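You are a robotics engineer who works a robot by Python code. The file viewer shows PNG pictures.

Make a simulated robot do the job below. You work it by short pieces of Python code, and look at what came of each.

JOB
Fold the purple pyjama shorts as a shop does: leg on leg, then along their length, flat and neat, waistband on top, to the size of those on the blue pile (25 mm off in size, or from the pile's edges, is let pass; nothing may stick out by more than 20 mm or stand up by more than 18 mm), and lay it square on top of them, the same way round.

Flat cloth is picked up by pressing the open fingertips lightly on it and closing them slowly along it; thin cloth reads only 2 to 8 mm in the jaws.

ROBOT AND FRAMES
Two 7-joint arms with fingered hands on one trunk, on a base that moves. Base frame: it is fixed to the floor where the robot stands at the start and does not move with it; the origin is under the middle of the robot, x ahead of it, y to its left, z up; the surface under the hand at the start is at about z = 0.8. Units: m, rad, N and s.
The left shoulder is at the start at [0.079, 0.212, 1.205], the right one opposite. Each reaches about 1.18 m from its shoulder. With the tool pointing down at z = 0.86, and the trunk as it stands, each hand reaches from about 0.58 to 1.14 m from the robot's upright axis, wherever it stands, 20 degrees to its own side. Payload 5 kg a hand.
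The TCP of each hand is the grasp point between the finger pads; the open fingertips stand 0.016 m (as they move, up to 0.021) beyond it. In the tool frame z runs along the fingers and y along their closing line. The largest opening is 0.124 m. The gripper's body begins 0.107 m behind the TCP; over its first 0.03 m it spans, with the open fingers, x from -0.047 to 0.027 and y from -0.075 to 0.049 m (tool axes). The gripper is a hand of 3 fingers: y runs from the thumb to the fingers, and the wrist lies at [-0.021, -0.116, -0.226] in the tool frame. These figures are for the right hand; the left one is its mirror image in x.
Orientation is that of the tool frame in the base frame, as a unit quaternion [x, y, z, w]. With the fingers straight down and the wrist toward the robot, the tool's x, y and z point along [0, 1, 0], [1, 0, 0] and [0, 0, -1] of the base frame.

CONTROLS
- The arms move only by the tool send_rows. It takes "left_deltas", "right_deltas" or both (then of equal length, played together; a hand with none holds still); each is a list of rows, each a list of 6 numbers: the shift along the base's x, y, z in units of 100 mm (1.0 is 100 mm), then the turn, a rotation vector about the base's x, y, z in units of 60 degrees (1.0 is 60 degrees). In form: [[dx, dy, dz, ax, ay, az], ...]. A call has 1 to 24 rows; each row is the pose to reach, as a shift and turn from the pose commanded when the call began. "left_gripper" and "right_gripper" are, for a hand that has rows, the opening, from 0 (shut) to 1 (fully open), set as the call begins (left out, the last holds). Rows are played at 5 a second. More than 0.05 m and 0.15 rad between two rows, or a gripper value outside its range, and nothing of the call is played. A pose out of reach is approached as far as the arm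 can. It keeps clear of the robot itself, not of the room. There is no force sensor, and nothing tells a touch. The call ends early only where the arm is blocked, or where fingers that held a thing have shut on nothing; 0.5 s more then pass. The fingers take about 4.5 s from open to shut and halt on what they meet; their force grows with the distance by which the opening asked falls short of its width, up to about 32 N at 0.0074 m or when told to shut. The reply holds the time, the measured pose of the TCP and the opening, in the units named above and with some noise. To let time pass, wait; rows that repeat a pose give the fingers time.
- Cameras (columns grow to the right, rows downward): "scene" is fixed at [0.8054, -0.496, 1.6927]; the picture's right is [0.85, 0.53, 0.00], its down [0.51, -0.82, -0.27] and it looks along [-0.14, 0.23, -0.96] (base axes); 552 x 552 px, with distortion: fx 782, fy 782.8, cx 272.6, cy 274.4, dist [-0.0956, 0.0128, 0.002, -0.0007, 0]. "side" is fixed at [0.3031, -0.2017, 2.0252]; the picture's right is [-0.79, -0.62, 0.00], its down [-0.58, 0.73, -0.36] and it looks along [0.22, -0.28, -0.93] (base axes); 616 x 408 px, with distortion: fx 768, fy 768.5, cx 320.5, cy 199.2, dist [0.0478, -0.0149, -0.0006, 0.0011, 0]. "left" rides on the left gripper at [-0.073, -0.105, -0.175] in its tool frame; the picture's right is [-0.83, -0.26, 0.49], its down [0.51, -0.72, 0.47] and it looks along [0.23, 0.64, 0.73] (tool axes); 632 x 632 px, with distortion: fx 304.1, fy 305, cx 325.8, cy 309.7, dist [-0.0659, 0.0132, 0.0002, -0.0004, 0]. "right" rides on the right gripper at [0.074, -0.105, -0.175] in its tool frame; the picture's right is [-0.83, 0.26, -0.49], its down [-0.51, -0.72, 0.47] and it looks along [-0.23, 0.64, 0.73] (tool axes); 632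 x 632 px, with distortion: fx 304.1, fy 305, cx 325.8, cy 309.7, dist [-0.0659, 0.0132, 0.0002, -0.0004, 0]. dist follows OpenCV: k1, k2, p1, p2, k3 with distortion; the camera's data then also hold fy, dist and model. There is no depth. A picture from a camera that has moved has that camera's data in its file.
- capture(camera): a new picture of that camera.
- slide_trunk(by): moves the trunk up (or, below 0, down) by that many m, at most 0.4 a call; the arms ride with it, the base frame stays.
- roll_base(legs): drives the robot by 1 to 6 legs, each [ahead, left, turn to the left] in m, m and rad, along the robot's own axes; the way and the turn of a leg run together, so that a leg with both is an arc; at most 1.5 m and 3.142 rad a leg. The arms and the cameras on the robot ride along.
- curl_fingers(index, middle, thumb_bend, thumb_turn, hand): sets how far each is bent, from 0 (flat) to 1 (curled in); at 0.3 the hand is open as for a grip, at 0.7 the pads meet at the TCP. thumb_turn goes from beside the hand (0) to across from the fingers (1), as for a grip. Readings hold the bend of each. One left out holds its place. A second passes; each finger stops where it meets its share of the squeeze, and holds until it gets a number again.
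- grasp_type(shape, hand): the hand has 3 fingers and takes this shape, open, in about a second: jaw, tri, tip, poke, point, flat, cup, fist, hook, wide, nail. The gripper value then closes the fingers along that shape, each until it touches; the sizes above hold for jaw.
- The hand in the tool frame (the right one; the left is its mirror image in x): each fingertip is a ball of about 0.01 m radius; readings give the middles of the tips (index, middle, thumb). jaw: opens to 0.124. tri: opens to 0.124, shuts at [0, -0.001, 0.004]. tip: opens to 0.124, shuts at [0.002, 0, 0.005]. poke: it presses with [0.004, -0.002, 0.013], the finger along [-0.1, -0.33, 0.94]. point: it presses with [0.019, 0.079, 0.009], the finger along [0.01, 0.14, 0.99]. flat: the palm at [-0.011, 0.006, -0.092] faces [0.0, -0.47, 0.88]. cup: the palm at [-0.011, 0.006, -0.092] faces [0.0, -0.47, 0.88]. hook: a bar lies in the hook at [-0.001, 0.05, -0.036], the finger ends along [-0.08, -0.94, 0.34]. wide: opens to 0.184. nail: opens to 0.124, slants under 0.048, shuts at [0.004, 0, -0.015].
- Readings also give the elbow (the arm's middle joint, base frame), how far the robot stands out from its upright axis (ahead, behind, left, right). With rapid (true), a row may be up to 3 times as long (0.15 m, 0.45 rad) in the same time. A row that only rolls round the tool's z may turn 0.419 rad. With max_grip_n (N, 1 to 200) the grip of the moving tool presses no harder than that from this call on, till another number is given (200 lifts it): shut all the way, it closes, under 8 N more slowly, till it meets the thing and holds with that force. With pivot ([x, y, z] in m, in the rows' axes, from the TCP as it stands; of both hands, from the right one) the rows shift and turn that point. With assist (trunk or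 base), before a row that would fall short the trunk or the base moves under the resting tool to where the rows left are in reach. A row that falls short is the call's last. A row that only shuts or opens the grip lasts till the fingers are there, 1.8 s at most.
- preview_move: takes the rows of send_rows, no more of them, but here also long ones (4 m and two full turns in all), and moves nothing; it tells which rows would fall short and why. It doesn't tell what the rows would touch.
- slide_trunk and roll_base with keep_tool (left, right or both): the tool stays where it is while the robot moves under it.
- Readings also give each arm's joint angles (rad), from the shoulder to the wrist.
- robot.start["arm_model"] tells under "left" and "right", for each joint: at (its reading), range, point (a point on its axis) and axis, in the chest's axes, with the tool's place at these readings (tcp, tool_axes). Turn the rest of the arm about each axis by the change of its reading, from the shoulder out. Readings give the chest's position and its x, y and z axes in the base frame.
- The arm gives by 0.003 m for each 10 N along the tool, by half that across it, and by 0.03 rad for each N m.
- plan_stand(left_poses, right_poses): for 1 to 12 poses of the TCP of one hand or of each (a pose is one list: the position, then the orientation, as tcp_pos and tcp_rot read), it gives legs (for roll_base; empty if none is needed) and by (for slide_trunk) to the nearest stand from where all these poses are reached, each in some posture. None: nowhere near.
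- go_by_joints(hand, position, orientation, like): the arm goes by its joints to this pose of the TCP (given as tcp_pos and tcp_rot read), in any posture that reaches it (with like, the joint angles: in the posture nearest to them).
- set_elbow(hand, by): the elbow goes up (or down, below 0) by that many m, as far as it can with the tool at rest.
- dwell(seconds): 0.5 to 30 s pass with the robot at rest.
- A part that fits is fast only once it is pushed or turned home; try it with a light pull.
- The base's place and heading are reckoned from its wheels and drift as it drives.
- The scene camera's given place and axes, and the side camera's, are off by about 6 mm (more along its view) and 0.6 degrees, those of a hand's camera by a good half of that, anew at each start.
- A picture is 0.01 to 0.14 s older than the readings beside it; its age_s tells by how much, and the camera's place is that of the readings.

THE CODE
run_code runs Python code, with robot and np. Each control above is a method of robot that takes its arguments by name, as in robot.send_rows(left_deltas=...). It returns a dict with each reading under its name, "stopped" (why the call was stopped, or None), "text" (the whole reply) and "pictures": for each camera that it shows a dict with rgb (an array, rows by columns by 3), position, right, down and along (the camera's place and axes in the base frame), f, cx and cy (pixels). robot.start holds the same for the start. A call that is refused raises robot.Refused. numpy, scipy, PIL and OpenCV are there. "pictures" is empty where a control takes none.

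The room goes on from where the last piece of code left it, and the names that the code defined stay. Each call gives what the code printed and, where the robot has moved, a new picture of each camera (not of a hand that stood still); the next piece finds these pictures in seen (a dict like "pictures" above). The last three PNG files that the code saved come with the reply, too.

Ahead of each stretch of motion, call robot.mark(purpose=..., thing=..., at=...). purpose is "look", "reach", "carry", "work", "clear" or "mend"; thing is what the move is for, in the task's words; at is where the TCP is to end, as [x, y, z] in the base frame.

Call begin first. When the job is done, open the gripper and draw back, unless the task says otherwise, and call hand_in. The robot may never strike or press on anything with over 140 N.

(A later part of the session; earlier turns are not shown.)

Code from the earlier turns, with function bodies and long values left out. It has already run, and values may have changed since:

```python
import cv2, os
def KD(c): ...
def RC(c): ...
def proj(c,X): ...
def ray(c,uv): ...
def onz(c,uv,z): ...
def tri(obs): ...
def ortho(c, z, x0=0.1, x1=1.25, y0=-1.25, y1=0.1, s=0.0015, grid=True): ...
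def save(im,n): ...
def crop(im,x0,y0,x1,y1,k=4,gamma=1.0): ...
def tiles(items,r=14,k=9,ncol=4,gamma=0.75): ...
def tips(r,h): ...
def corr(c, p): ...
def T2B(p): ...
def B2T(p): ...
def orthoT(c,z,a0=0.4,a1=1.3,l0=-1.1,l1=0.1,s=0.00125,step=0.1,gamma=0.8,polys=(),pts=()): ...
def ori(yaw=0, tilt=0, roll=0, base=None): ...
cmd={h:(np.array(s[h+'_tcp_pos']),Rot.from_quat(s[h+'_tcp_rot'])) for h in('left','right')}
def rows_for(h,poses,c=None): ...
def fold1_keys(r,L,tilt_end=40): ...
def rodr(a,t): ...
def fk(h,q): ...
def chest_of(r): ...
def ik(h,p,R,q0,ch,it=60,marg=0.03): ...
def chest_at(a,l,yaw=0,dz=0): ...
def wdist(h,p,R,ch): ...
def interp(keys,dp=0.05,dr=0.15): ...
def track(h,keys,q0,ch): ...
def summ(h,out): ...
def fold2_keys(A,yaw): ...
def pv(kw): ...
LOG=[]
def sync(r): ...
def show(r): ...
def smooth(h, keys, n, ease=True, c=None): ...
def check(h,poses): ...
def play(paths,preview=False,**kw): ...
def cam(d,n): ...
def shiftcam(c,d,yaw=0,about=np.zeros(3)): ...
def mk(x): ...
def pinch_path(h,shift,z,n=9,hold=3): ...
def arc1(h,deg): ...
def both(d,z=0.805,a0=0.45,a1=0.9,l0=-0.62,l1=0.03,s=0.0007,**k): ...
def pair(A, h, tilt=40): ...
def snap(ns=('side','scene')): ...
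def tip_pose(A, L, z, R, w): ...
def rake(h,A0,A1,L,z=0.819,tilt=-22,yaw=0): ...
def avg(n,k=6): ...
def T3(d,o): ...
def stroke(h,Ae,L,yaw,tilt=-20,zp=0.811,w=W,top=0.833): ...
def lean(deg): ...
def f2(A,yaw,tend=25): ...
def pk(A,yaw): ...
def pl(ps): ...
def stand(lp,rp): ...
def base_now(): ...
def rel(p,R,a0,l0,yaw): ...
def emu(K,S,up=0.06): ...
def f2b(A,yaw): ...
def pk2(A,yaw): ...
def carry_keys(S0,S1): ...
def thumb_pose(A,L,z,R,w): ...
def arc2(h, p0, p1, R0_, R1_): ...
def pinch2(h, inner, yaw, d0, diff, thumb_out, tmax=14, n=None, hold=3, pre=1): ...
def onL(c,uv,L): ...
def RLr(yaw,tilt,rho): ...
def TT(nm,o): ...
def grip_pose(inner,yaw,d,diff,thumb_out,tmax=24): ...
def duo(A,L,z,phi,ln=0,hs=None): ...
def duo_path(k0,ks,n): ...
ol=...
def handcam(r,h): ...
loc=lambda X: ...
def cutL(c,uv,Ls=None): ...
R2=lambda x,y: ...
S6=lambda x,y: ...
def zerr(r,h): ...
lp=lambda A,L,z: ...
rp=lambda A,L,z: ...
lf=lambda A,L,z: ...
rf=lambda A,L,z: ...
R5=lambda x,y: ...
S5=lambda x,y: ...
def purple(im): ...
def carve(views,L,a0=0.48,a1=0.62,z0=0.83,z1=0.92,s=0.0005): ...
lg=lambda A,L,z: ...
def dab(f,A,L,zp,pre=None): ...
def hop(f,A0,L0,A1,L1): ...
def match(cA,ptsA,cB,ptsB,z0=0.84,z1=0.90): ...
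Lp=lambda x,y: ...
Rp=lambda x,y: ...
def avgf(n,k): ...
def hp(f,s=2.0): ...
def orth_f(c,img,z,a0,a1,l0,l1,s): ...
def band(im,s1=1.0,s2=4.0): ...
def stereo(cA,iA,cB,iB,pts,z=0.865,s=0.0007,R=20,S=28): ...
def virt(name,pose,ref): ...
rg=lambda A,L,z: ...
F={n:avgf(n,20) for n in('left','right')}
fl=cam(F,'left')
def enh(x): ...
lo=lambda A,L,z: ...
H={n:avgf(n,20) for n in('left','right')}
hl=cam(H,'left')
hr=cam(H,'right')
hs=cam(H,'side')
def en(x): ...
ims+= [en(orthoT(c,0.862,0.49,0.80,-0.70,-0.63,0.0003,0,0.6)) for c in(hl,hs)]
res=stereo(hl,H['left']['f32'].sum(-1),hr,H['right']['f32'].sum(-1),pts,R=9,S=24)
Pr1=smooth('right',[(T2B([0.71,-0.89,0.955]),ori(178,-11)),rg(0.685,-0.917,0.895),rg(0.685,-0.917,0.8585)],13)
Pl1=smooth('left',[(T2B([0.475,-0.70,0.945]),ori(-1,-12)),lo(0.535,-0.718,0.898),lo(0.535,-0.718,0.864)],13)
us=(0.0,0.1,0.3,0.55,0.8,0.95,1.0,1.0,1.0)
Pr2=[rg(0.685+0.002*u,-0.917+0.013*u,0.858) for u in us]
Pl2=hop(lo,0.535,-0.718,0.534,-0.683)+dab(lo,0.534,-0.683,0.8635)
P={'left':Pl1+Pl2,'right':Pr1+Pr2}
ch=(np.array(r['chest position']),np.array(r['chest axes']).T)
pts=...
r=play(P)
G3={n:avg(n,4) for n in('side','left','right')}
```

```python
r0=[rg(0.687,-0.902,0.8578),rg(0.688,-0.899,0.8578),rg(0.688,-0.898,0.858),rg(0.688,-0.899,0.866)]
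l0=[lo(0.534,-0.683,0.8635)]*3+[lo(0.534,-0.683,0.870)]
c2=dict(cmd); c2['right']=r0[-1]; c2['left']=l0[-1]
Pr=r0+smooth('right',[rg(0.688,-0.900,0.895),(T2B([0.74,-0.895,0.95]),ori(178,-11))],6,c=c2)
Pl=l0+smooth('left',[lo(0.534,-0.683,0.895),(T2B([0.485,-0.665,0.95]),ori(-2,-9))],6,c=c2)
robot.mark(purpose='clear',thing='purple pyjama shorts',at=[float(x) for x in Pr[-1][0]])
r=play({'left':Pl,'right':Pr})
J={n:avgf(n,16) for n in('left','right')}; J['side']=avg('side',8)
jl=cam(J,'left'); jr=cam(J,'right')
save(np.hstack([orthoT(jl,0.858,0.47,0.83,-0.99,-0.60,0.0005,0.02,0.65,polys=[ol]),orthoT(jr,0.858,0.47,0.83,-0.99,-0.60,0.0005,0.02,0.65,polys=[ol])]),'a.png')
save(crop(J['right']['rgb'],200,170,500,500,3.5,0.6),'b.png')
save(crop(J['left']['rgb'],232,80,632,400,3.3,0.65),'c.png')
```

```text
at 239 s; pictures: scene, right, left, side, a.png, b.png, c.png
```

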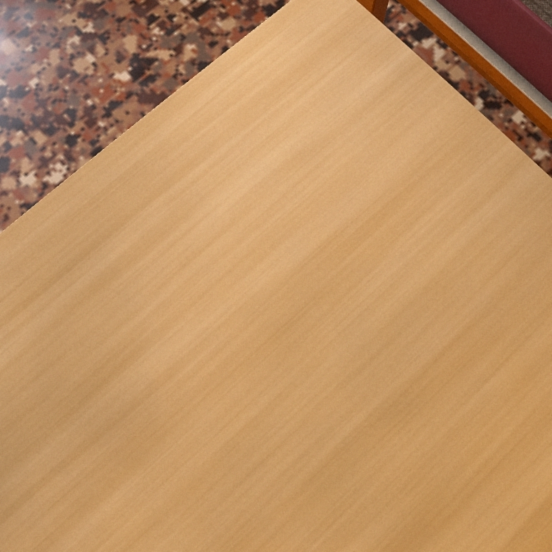

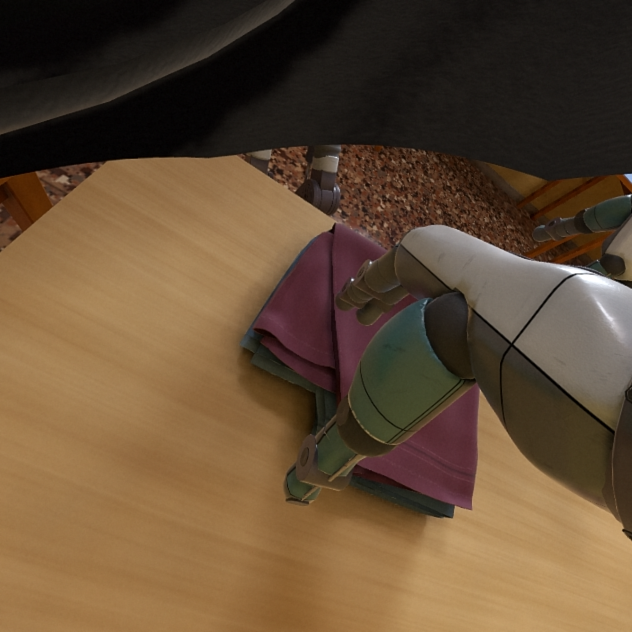

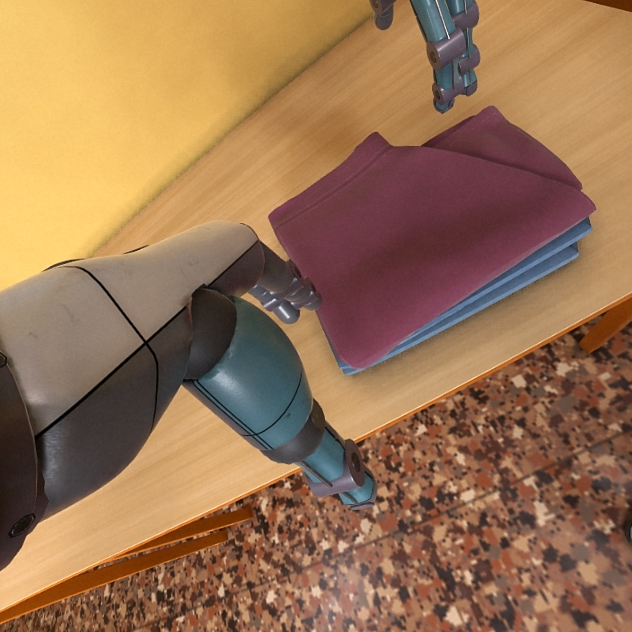

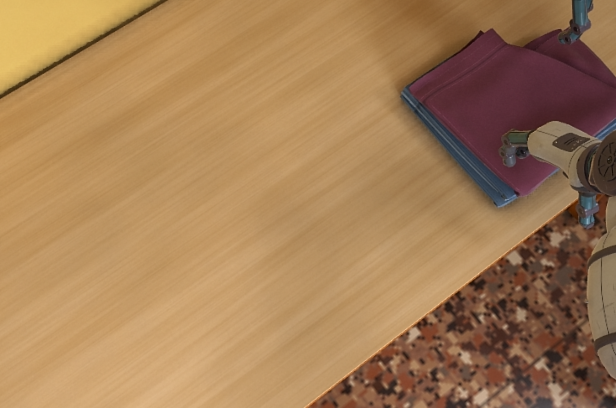

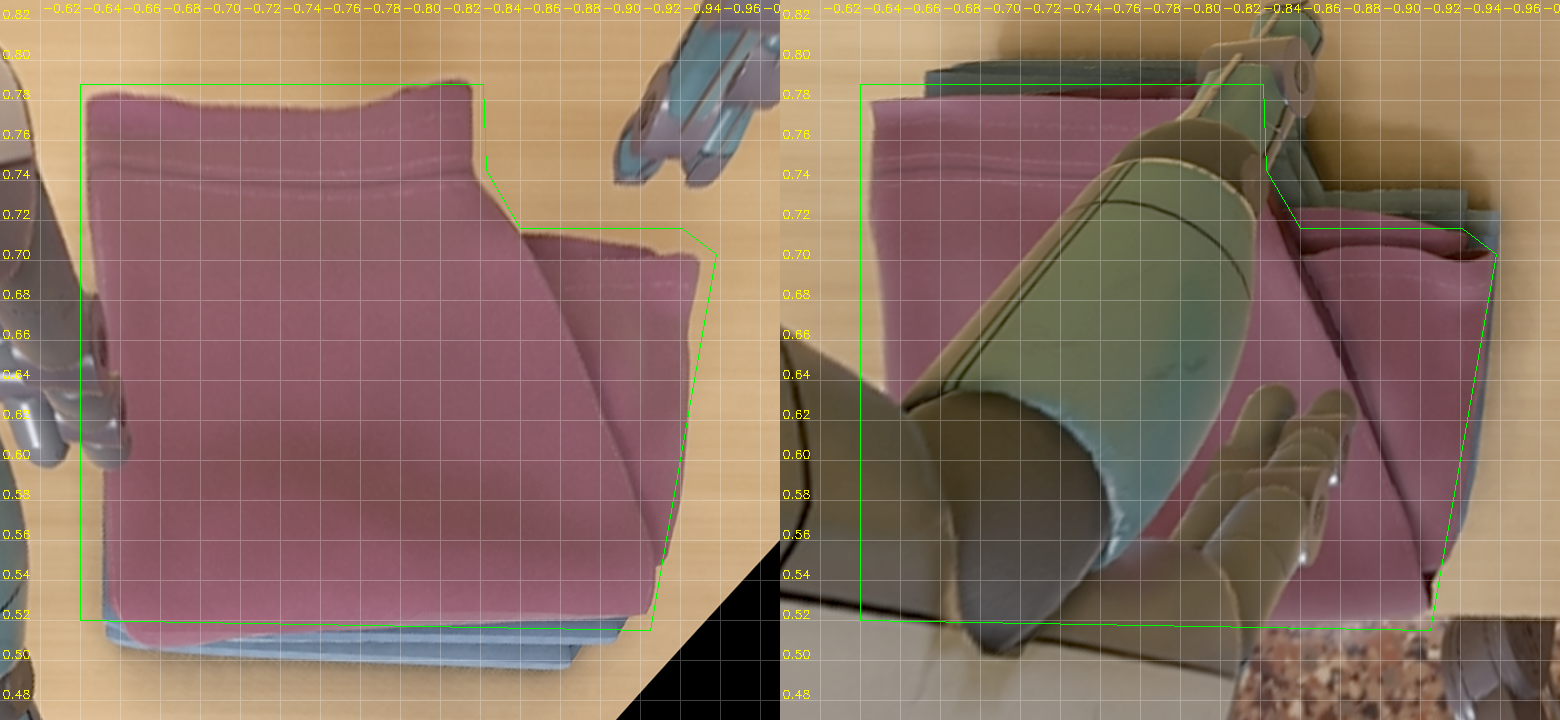

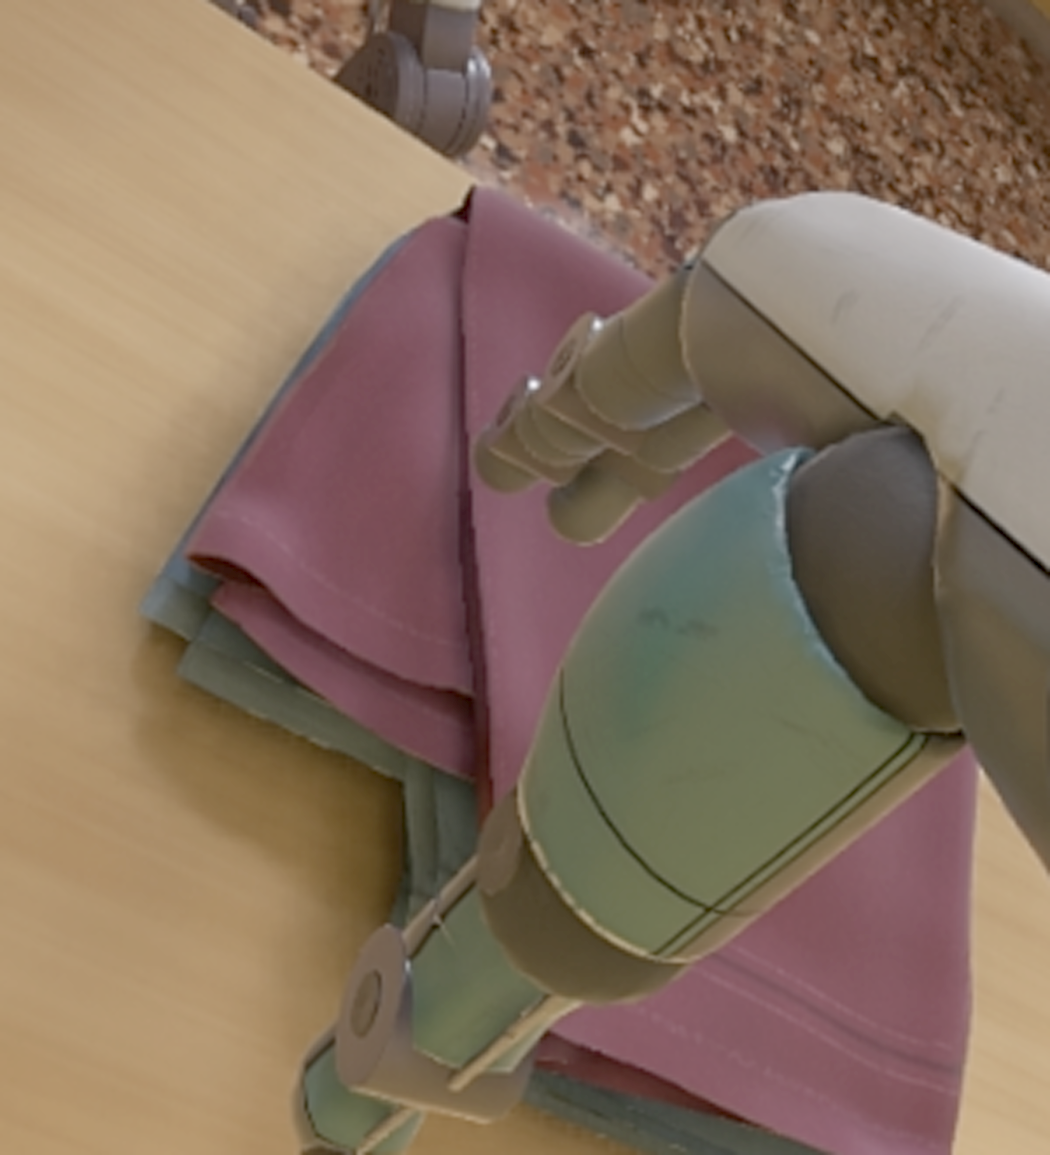

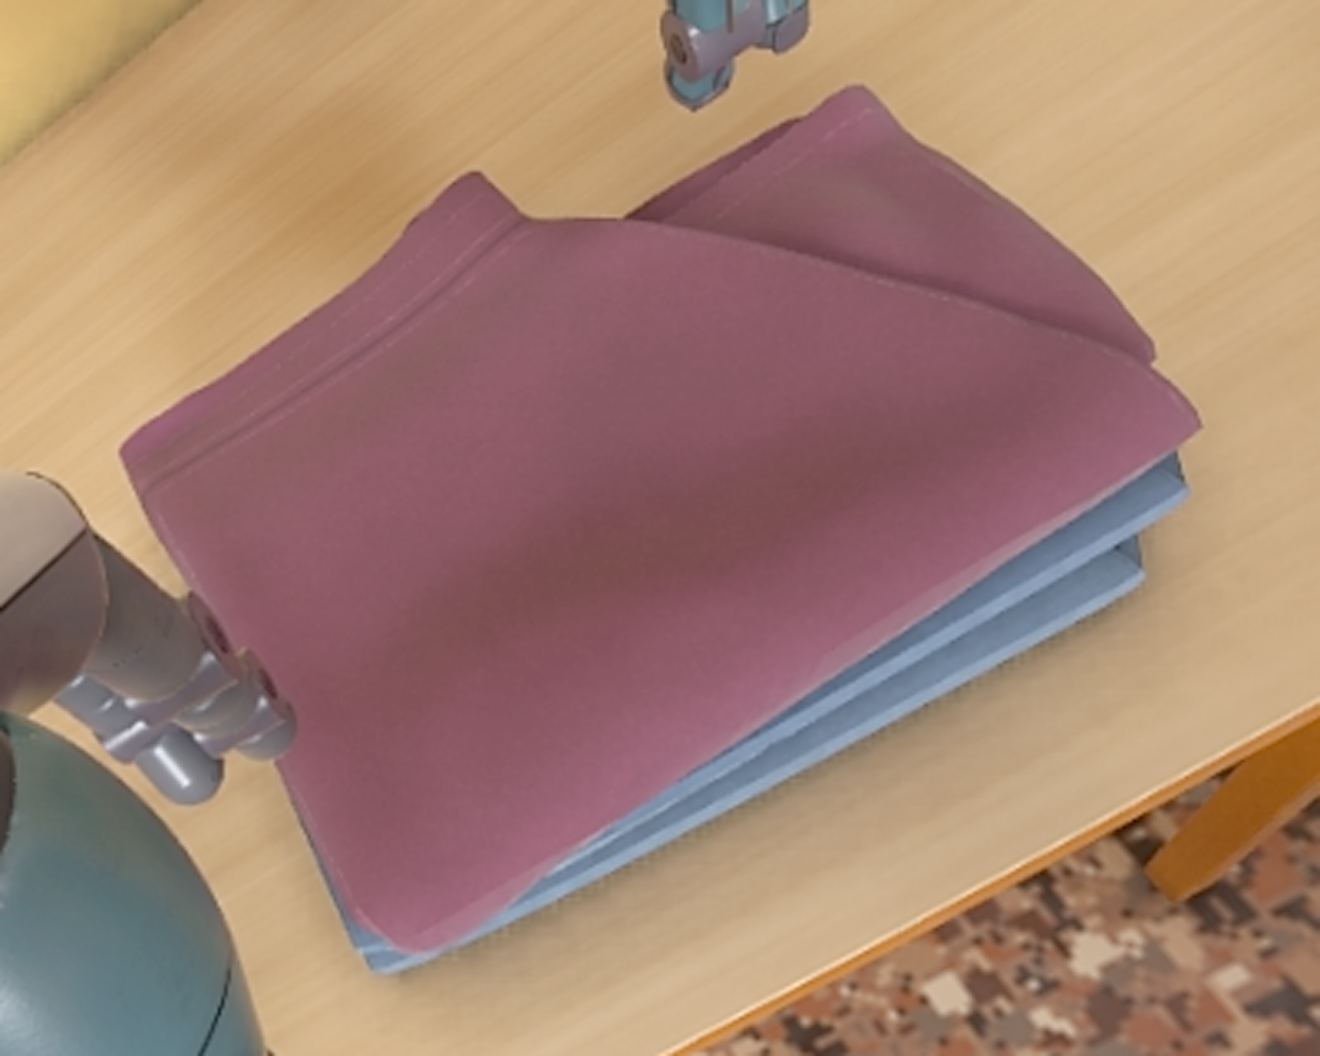

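```python
Pr=smooth('right',[(T2B([0.595,-0.83,1.015]),ori(173,-11))],9)
Pl=smooth('left',[(T2B([0.505,-0.61,1.01]),ori(-6,-3))],9)
P={'left':Pl,'right':Pr}
play(P,True)
robot.mark(purpose='clear',thing='purple pyjama shorts',at=[float(x) for x in Pr[-1][0]])
r=play(P); show(r)
K={n:avgf(n,20) for n in('left','right')}; K['side']=avg('side',12)
kl_=cam(K,'left'); kr_=cam(K,'right')
def table(res,thr=0.38):
    for (X,m,e) in res:
        if m>thr and np.abs(e).max()<1.3: print(f'({X[0]:.3f},{X[1]:.3f}) {X[2]:.4f}',end=' | ')
    print()
print('left-left')
for a in (0.525,0.535,0.55,0.565,0.58,0.66):
    table(stereo(jl,J['left']['f32'].sum(-1),kl_,K['left']['f32'].sum(-1),[(a,l) for l in (-0.675,-0.69,-0.71,-0.73,-0.76,-0.80)],R=12,S=12,s=0.0006))
print('left-right')
for a in (0.54,0.555,0.57,0.59,0.61,0.63,0.65,0.67,0.69,0.765):
    table(stereo(jl,J['left']['f32'].sum(-1),kr_,K['right']['f32'].sum(-1),[(a,l) for l in (-0.76,-0.79,-0.82,-0.85,-0.88,-0.905,-0.925)],R=13,S=22))
save(np.hstack([orthoT(jl,0.858,0.47,0.83,-0.99,-0.60,0.0005,0.02,0.65,polys=[ol]),orthoT(kr_,0.858,0.47,0.83,-0.99,-0.60,0.0005,0.02,0.65,polys=[ol])]),'a.png')
save(crop(K['right']['rgb'],20,220,420,632,3,0.6),'b.png')
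```

```text
{'left': array([0.012, 0.019]), 'right': array([0.026, 0.013])} every row is in reach
t 240.9 stopped None base [-0.2369, -1.0494, 0.296] chest [-0.1771, -1.0302, 1.2143]
left T [ 0.5055 -0.6102  1.0104] err mm [ 0.5 -0.2  0.4] rot err [-0.08  0.29  0.27] w 0.1182 bend [0.3, 0.3, 0.33, 0.97]
    tips [[-0.0083, 0.0712, 0.0032], [0.0146, 0.0724, 0.0037], [-0.0004, -0.0718, 0.0027]] q [2.182, 1.058, -1.587, 2.185, 1.36, -1.073, 0.532]
right T [ 0.5953 -0.8312  1.0151] err mm [ 0.3 -1.2  0.1] rot err [ 0.18 -0.22  0.21] w 0.1224 bend [0.3, 0.3, 0.3, 0.97]
    tips [[0.0087, 0.0715, 0.0045], [-0.0161, 0.0727, 0.0044], [-0.0003, -0.0732, 0.002]] q [2.128, 0.742, -1.499, 1.913, 2.059, -1.517, -1.278]
left-left
(0.524,-0.676) 0.8694 | (0.523,-0.691) 0.8695 | (0.522,-0.711) 0.8728 | (0.523,-0.730) 0.8698 | (0.523,-0.760) 0.8700 | (0.523,-0.798) 0.8722 | 
(0.533,-0.677) 0.8718 | (0.534,-0.691) 0.8694 | (0.532,-0.711) 0.8727 | (0.532,-0.730) 0.8731 | (0.532,-0.760) 0.8727 | (0.532,-0.798) 0.8731 | 
(0.547,-0.677) 0.8721 | (0.547,-0.691) 0.8723 | (0.547,-0.711) 0.8726 | (0.546,-0.730) 0.8729 | (0.545,-0.759) 0.8761 | (0.546,-0.798) 0.8741 | 
(0.561,-0.677) 0.8720 | (0.563,-0.691) 0.8692 | (0.561,-0.711) 0.8725 | (0.560,-0.731) 0.8753 | (0.559,-0.759) 0.8758 | (0.562,-0.798) 0.8724 | 
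(0.578,-0.676) 0.8691 | (0.578,-0.691) 0.8691 | (0.577,-0.710) 0.8699 | (0.576,-0.730) 0.8726 | (0.577,-0.760) 0.8703 | 
(0.662,-0.675) 0.8637 | (0.662,-0.690) 0.8635 | (0.662,-0.710) 0.8633 | (0.662,-0.730) 0.8630 | (0.663,-0.761) 0.8626 | (0.661,-0.800) 0.8645 | 
left-right
(0.538,-0.759) 0.8698 | (0.538,-0.789) 0.8694 | (0.538,-0.818) 0.8692 | (0.538,-0.848) 0.8687 | (0.538,-0.878) 0.8687 | 
(0.552,-0.760) 0.8703 | (0.552,-0.788) 0.8703 | (0.553,-0.818) 0.8697 | (0.553,-0.848) 0.8687 | (0.554,-0.878) 0.8681 | (0.554,-0.903) 0.8677 | 
(0.568,-0.760) 0.8688 | (0.571,-0.850) 0.8638 | (0.570,-0.880) 0.8644 | 
(0.594,-0.790) 0.8598 | (0.594,-0.821) 0.8599 | (0.594,-0.852) 0.8595 | (0.591,-0.881) 0.8640 | (0.590,-0.905) 0.8649 | (0.591,-0.925) 0.8640 | 
(0.614,-0.791) 0.8589 | (0.615,-0.822) 0.8580 | (0.614,-0.852) 0.8592 | (0.610,-0.925) 0.8640 | 
(0.636,-0.791) 0.8580 | (0.636,-0.822) 0.8581 | (0.634,-0.852) 0.8596 | (0.631,-0.880) 0.8644 | 
(0.656,-0.822) 0.8582 | (0.655,-0.852) 0.8597 | (0.650,-0.880) 0.8649 | 
(0.676,-0.822) 0.8582 | (0.673,-0.851) 0.8617 | (0.681,-0.912) 0.8537 | (0.680,-0.932) 0.8545 | 
(0.697,-0.791) 0.8582 | (0.696,-0.822) 0.8588 | (0.679,-0.846) 0.8751 | 
(0.771,-0.760) 0.8616 | (0.747,-0.816) 0.8782 |
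at 241 s; pictures: scene, right, left, side, a.png, b.png
```

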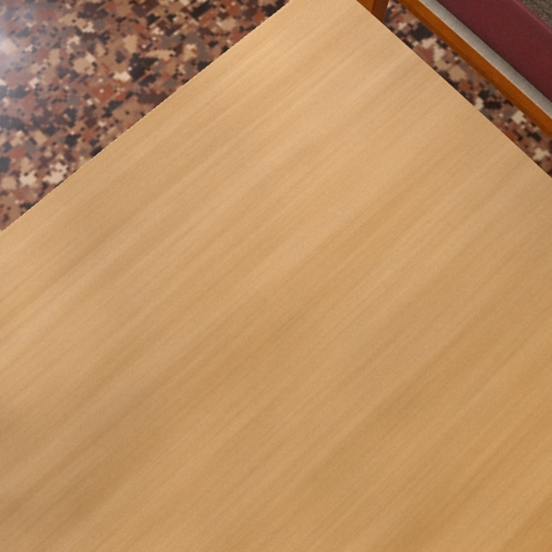

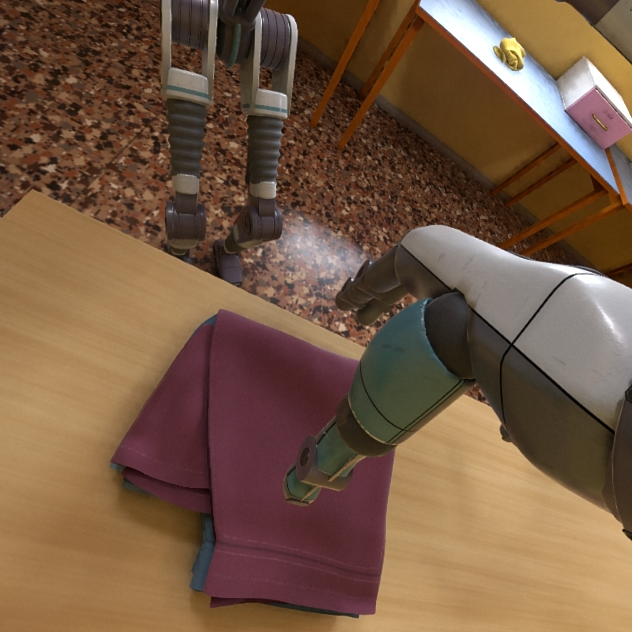

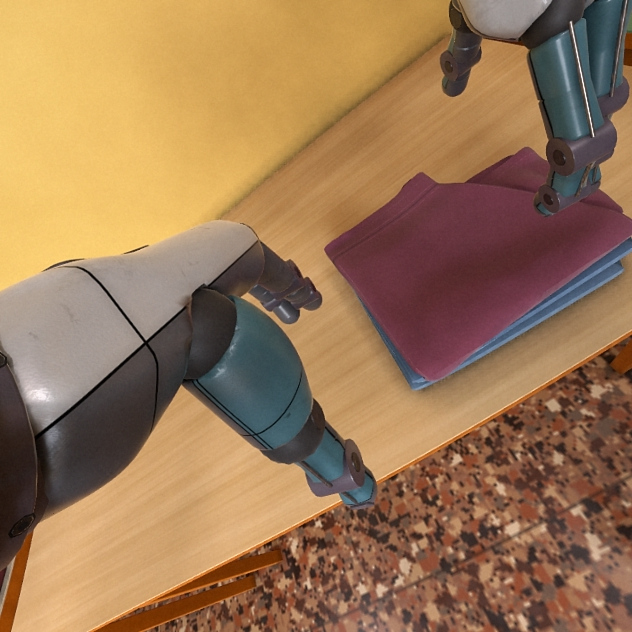

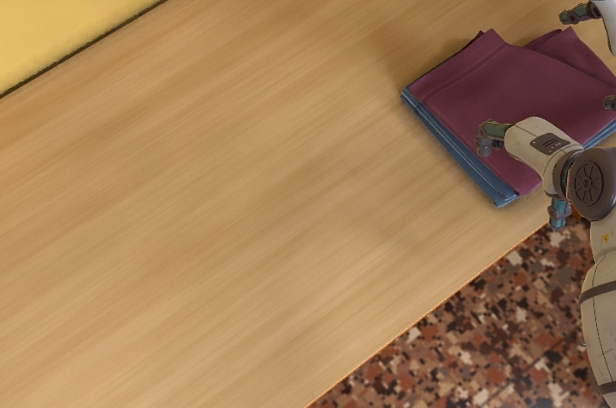

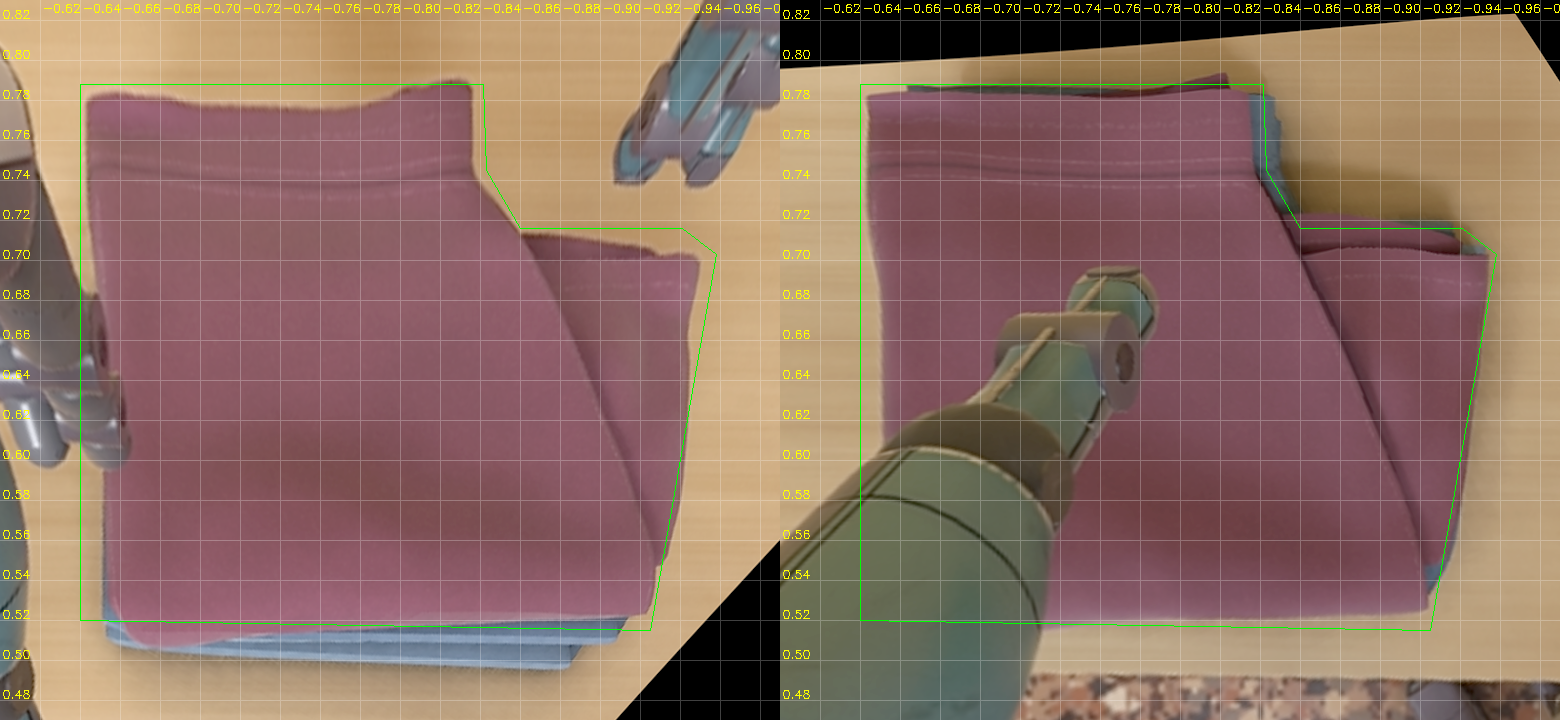

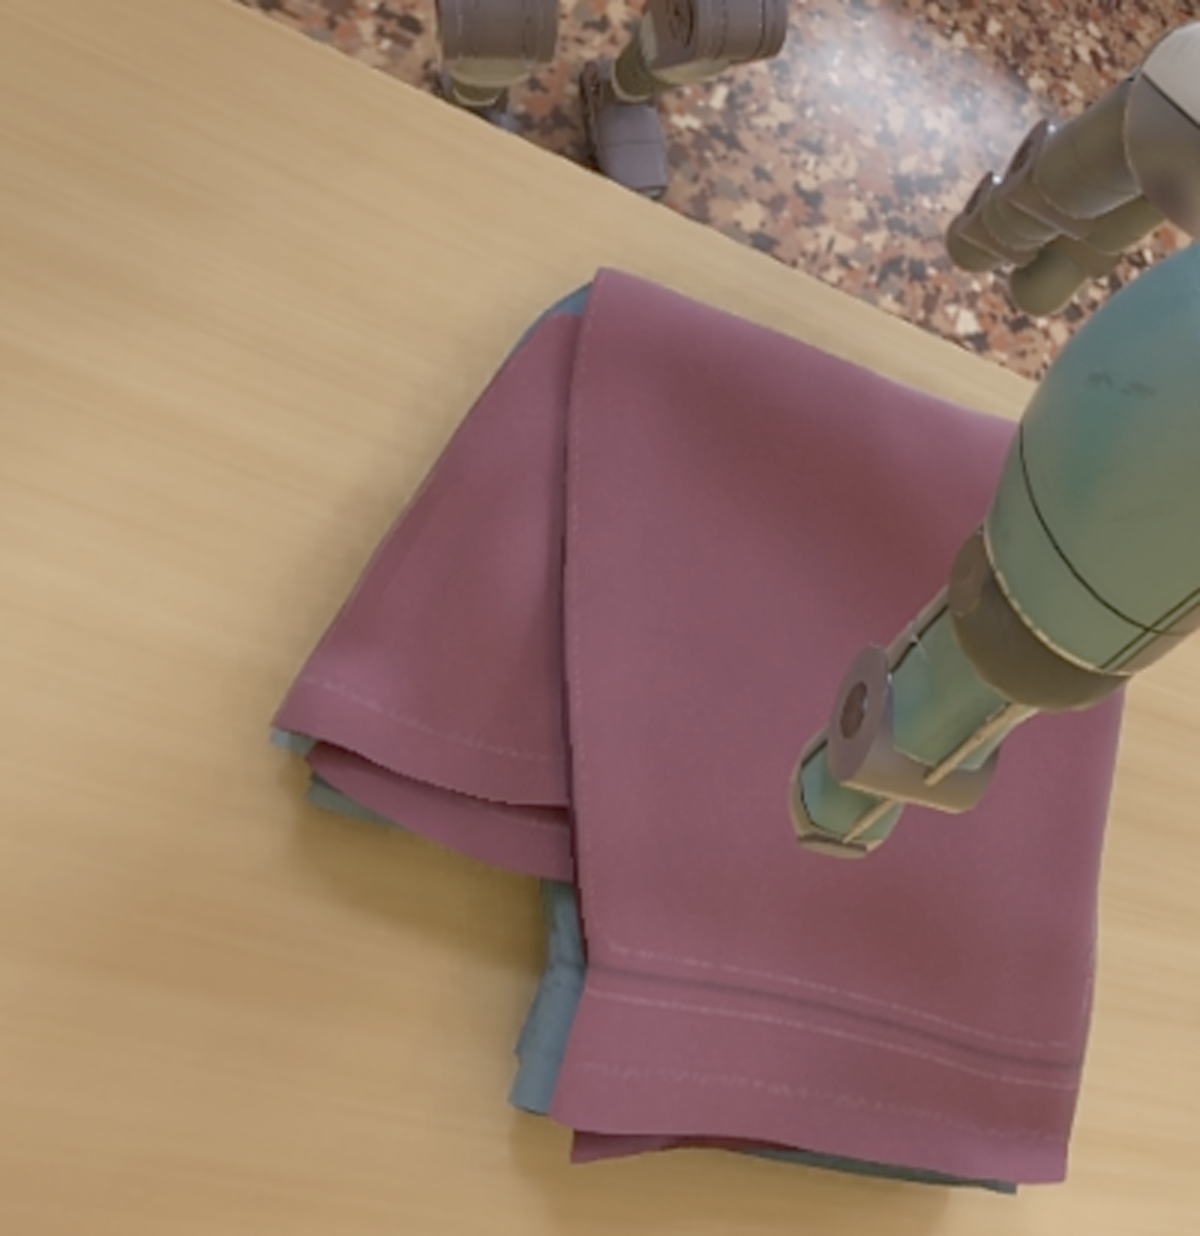

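```python
Rk=lambda x,y:(20+x/3-.33,220+y/3-.33); Lj=lambda x,y:(232+x/3.3-.35,80+y/3.3-.35)
TT('waist side corner',[(K,'right',Rk(550,1116)),(J,'left',Lj(480,171))])
TT('band seam side',[(K,'right',Rk(588,965)),(J,'left',Lj(527,218))])
TT('waist centre corner',[(K,'right',Rk(1066,1181)),(J,'left',Lj(121,450))])
TT('upper hem corner',[(K,'right',Rk(272,723)),(J,'left',Lj(862,86))])
print('side seam'); match(jl,[Lj(*p) for p in[(1150,365),(1060,330),(960,297),(850,267),(740,238),(640,219),(580,218)]],kr_,[Rk(*p) for p in[(598,268),(580,320),(570,400),(565,500),(565,600),(568,700),(573,800),(580,880),(588,965)]])
save(orthoT(cam(K,'side'),0.857,0.47,0.83,-0.99,-0.60,0.0005,0.02,0.65,polys=[ol]),'a.png')
```

```text
waist side corner [ 0.782  -0.8346  0.861 ] [(-0.6, -0.7), (-0.6, 0.0)]
band seam side [ 0.7444 -0.8365  0.8573] [(0.3, 0.5), (0.4, 0.0)]
waist centre corner [ 0.782  -0.643   0.8568] [(-1.0, -0.9), (-0.8, -0.1)]
upper hem corner [ 0.7033 -0.9537  0.8529] [(0.4, 0.7), (0.7, -0.1)]
side seam
    [ 0.5431 -0.9228  0.8652] 0.07
    [ 0.5679 -0.9166  0.8642] 0.11
    [ 0.596  -0.9068  0.8642] 0.05
    [ 0.6286 -0.8935  0.8642] 0.13
    [ 0.6642 -0.8778  0.8655] 0.04
    [ 0.6998 -0.8609  0.865 ] 0.04
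    [ 0.723  -0.8484  0.861 ] 0.04
at 241 s; pictures: a.png
```

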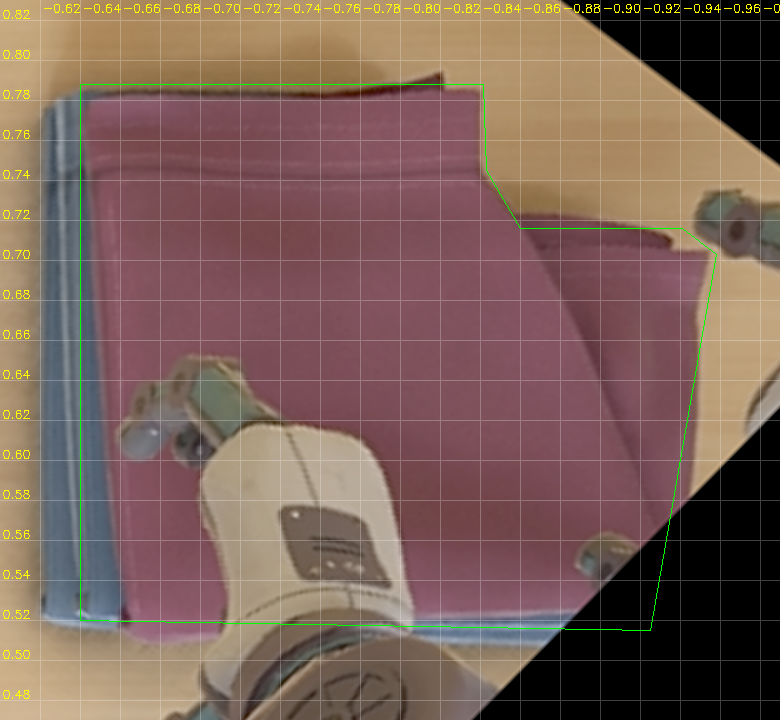

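Request:
hand_in()

```text
Handed in.
```

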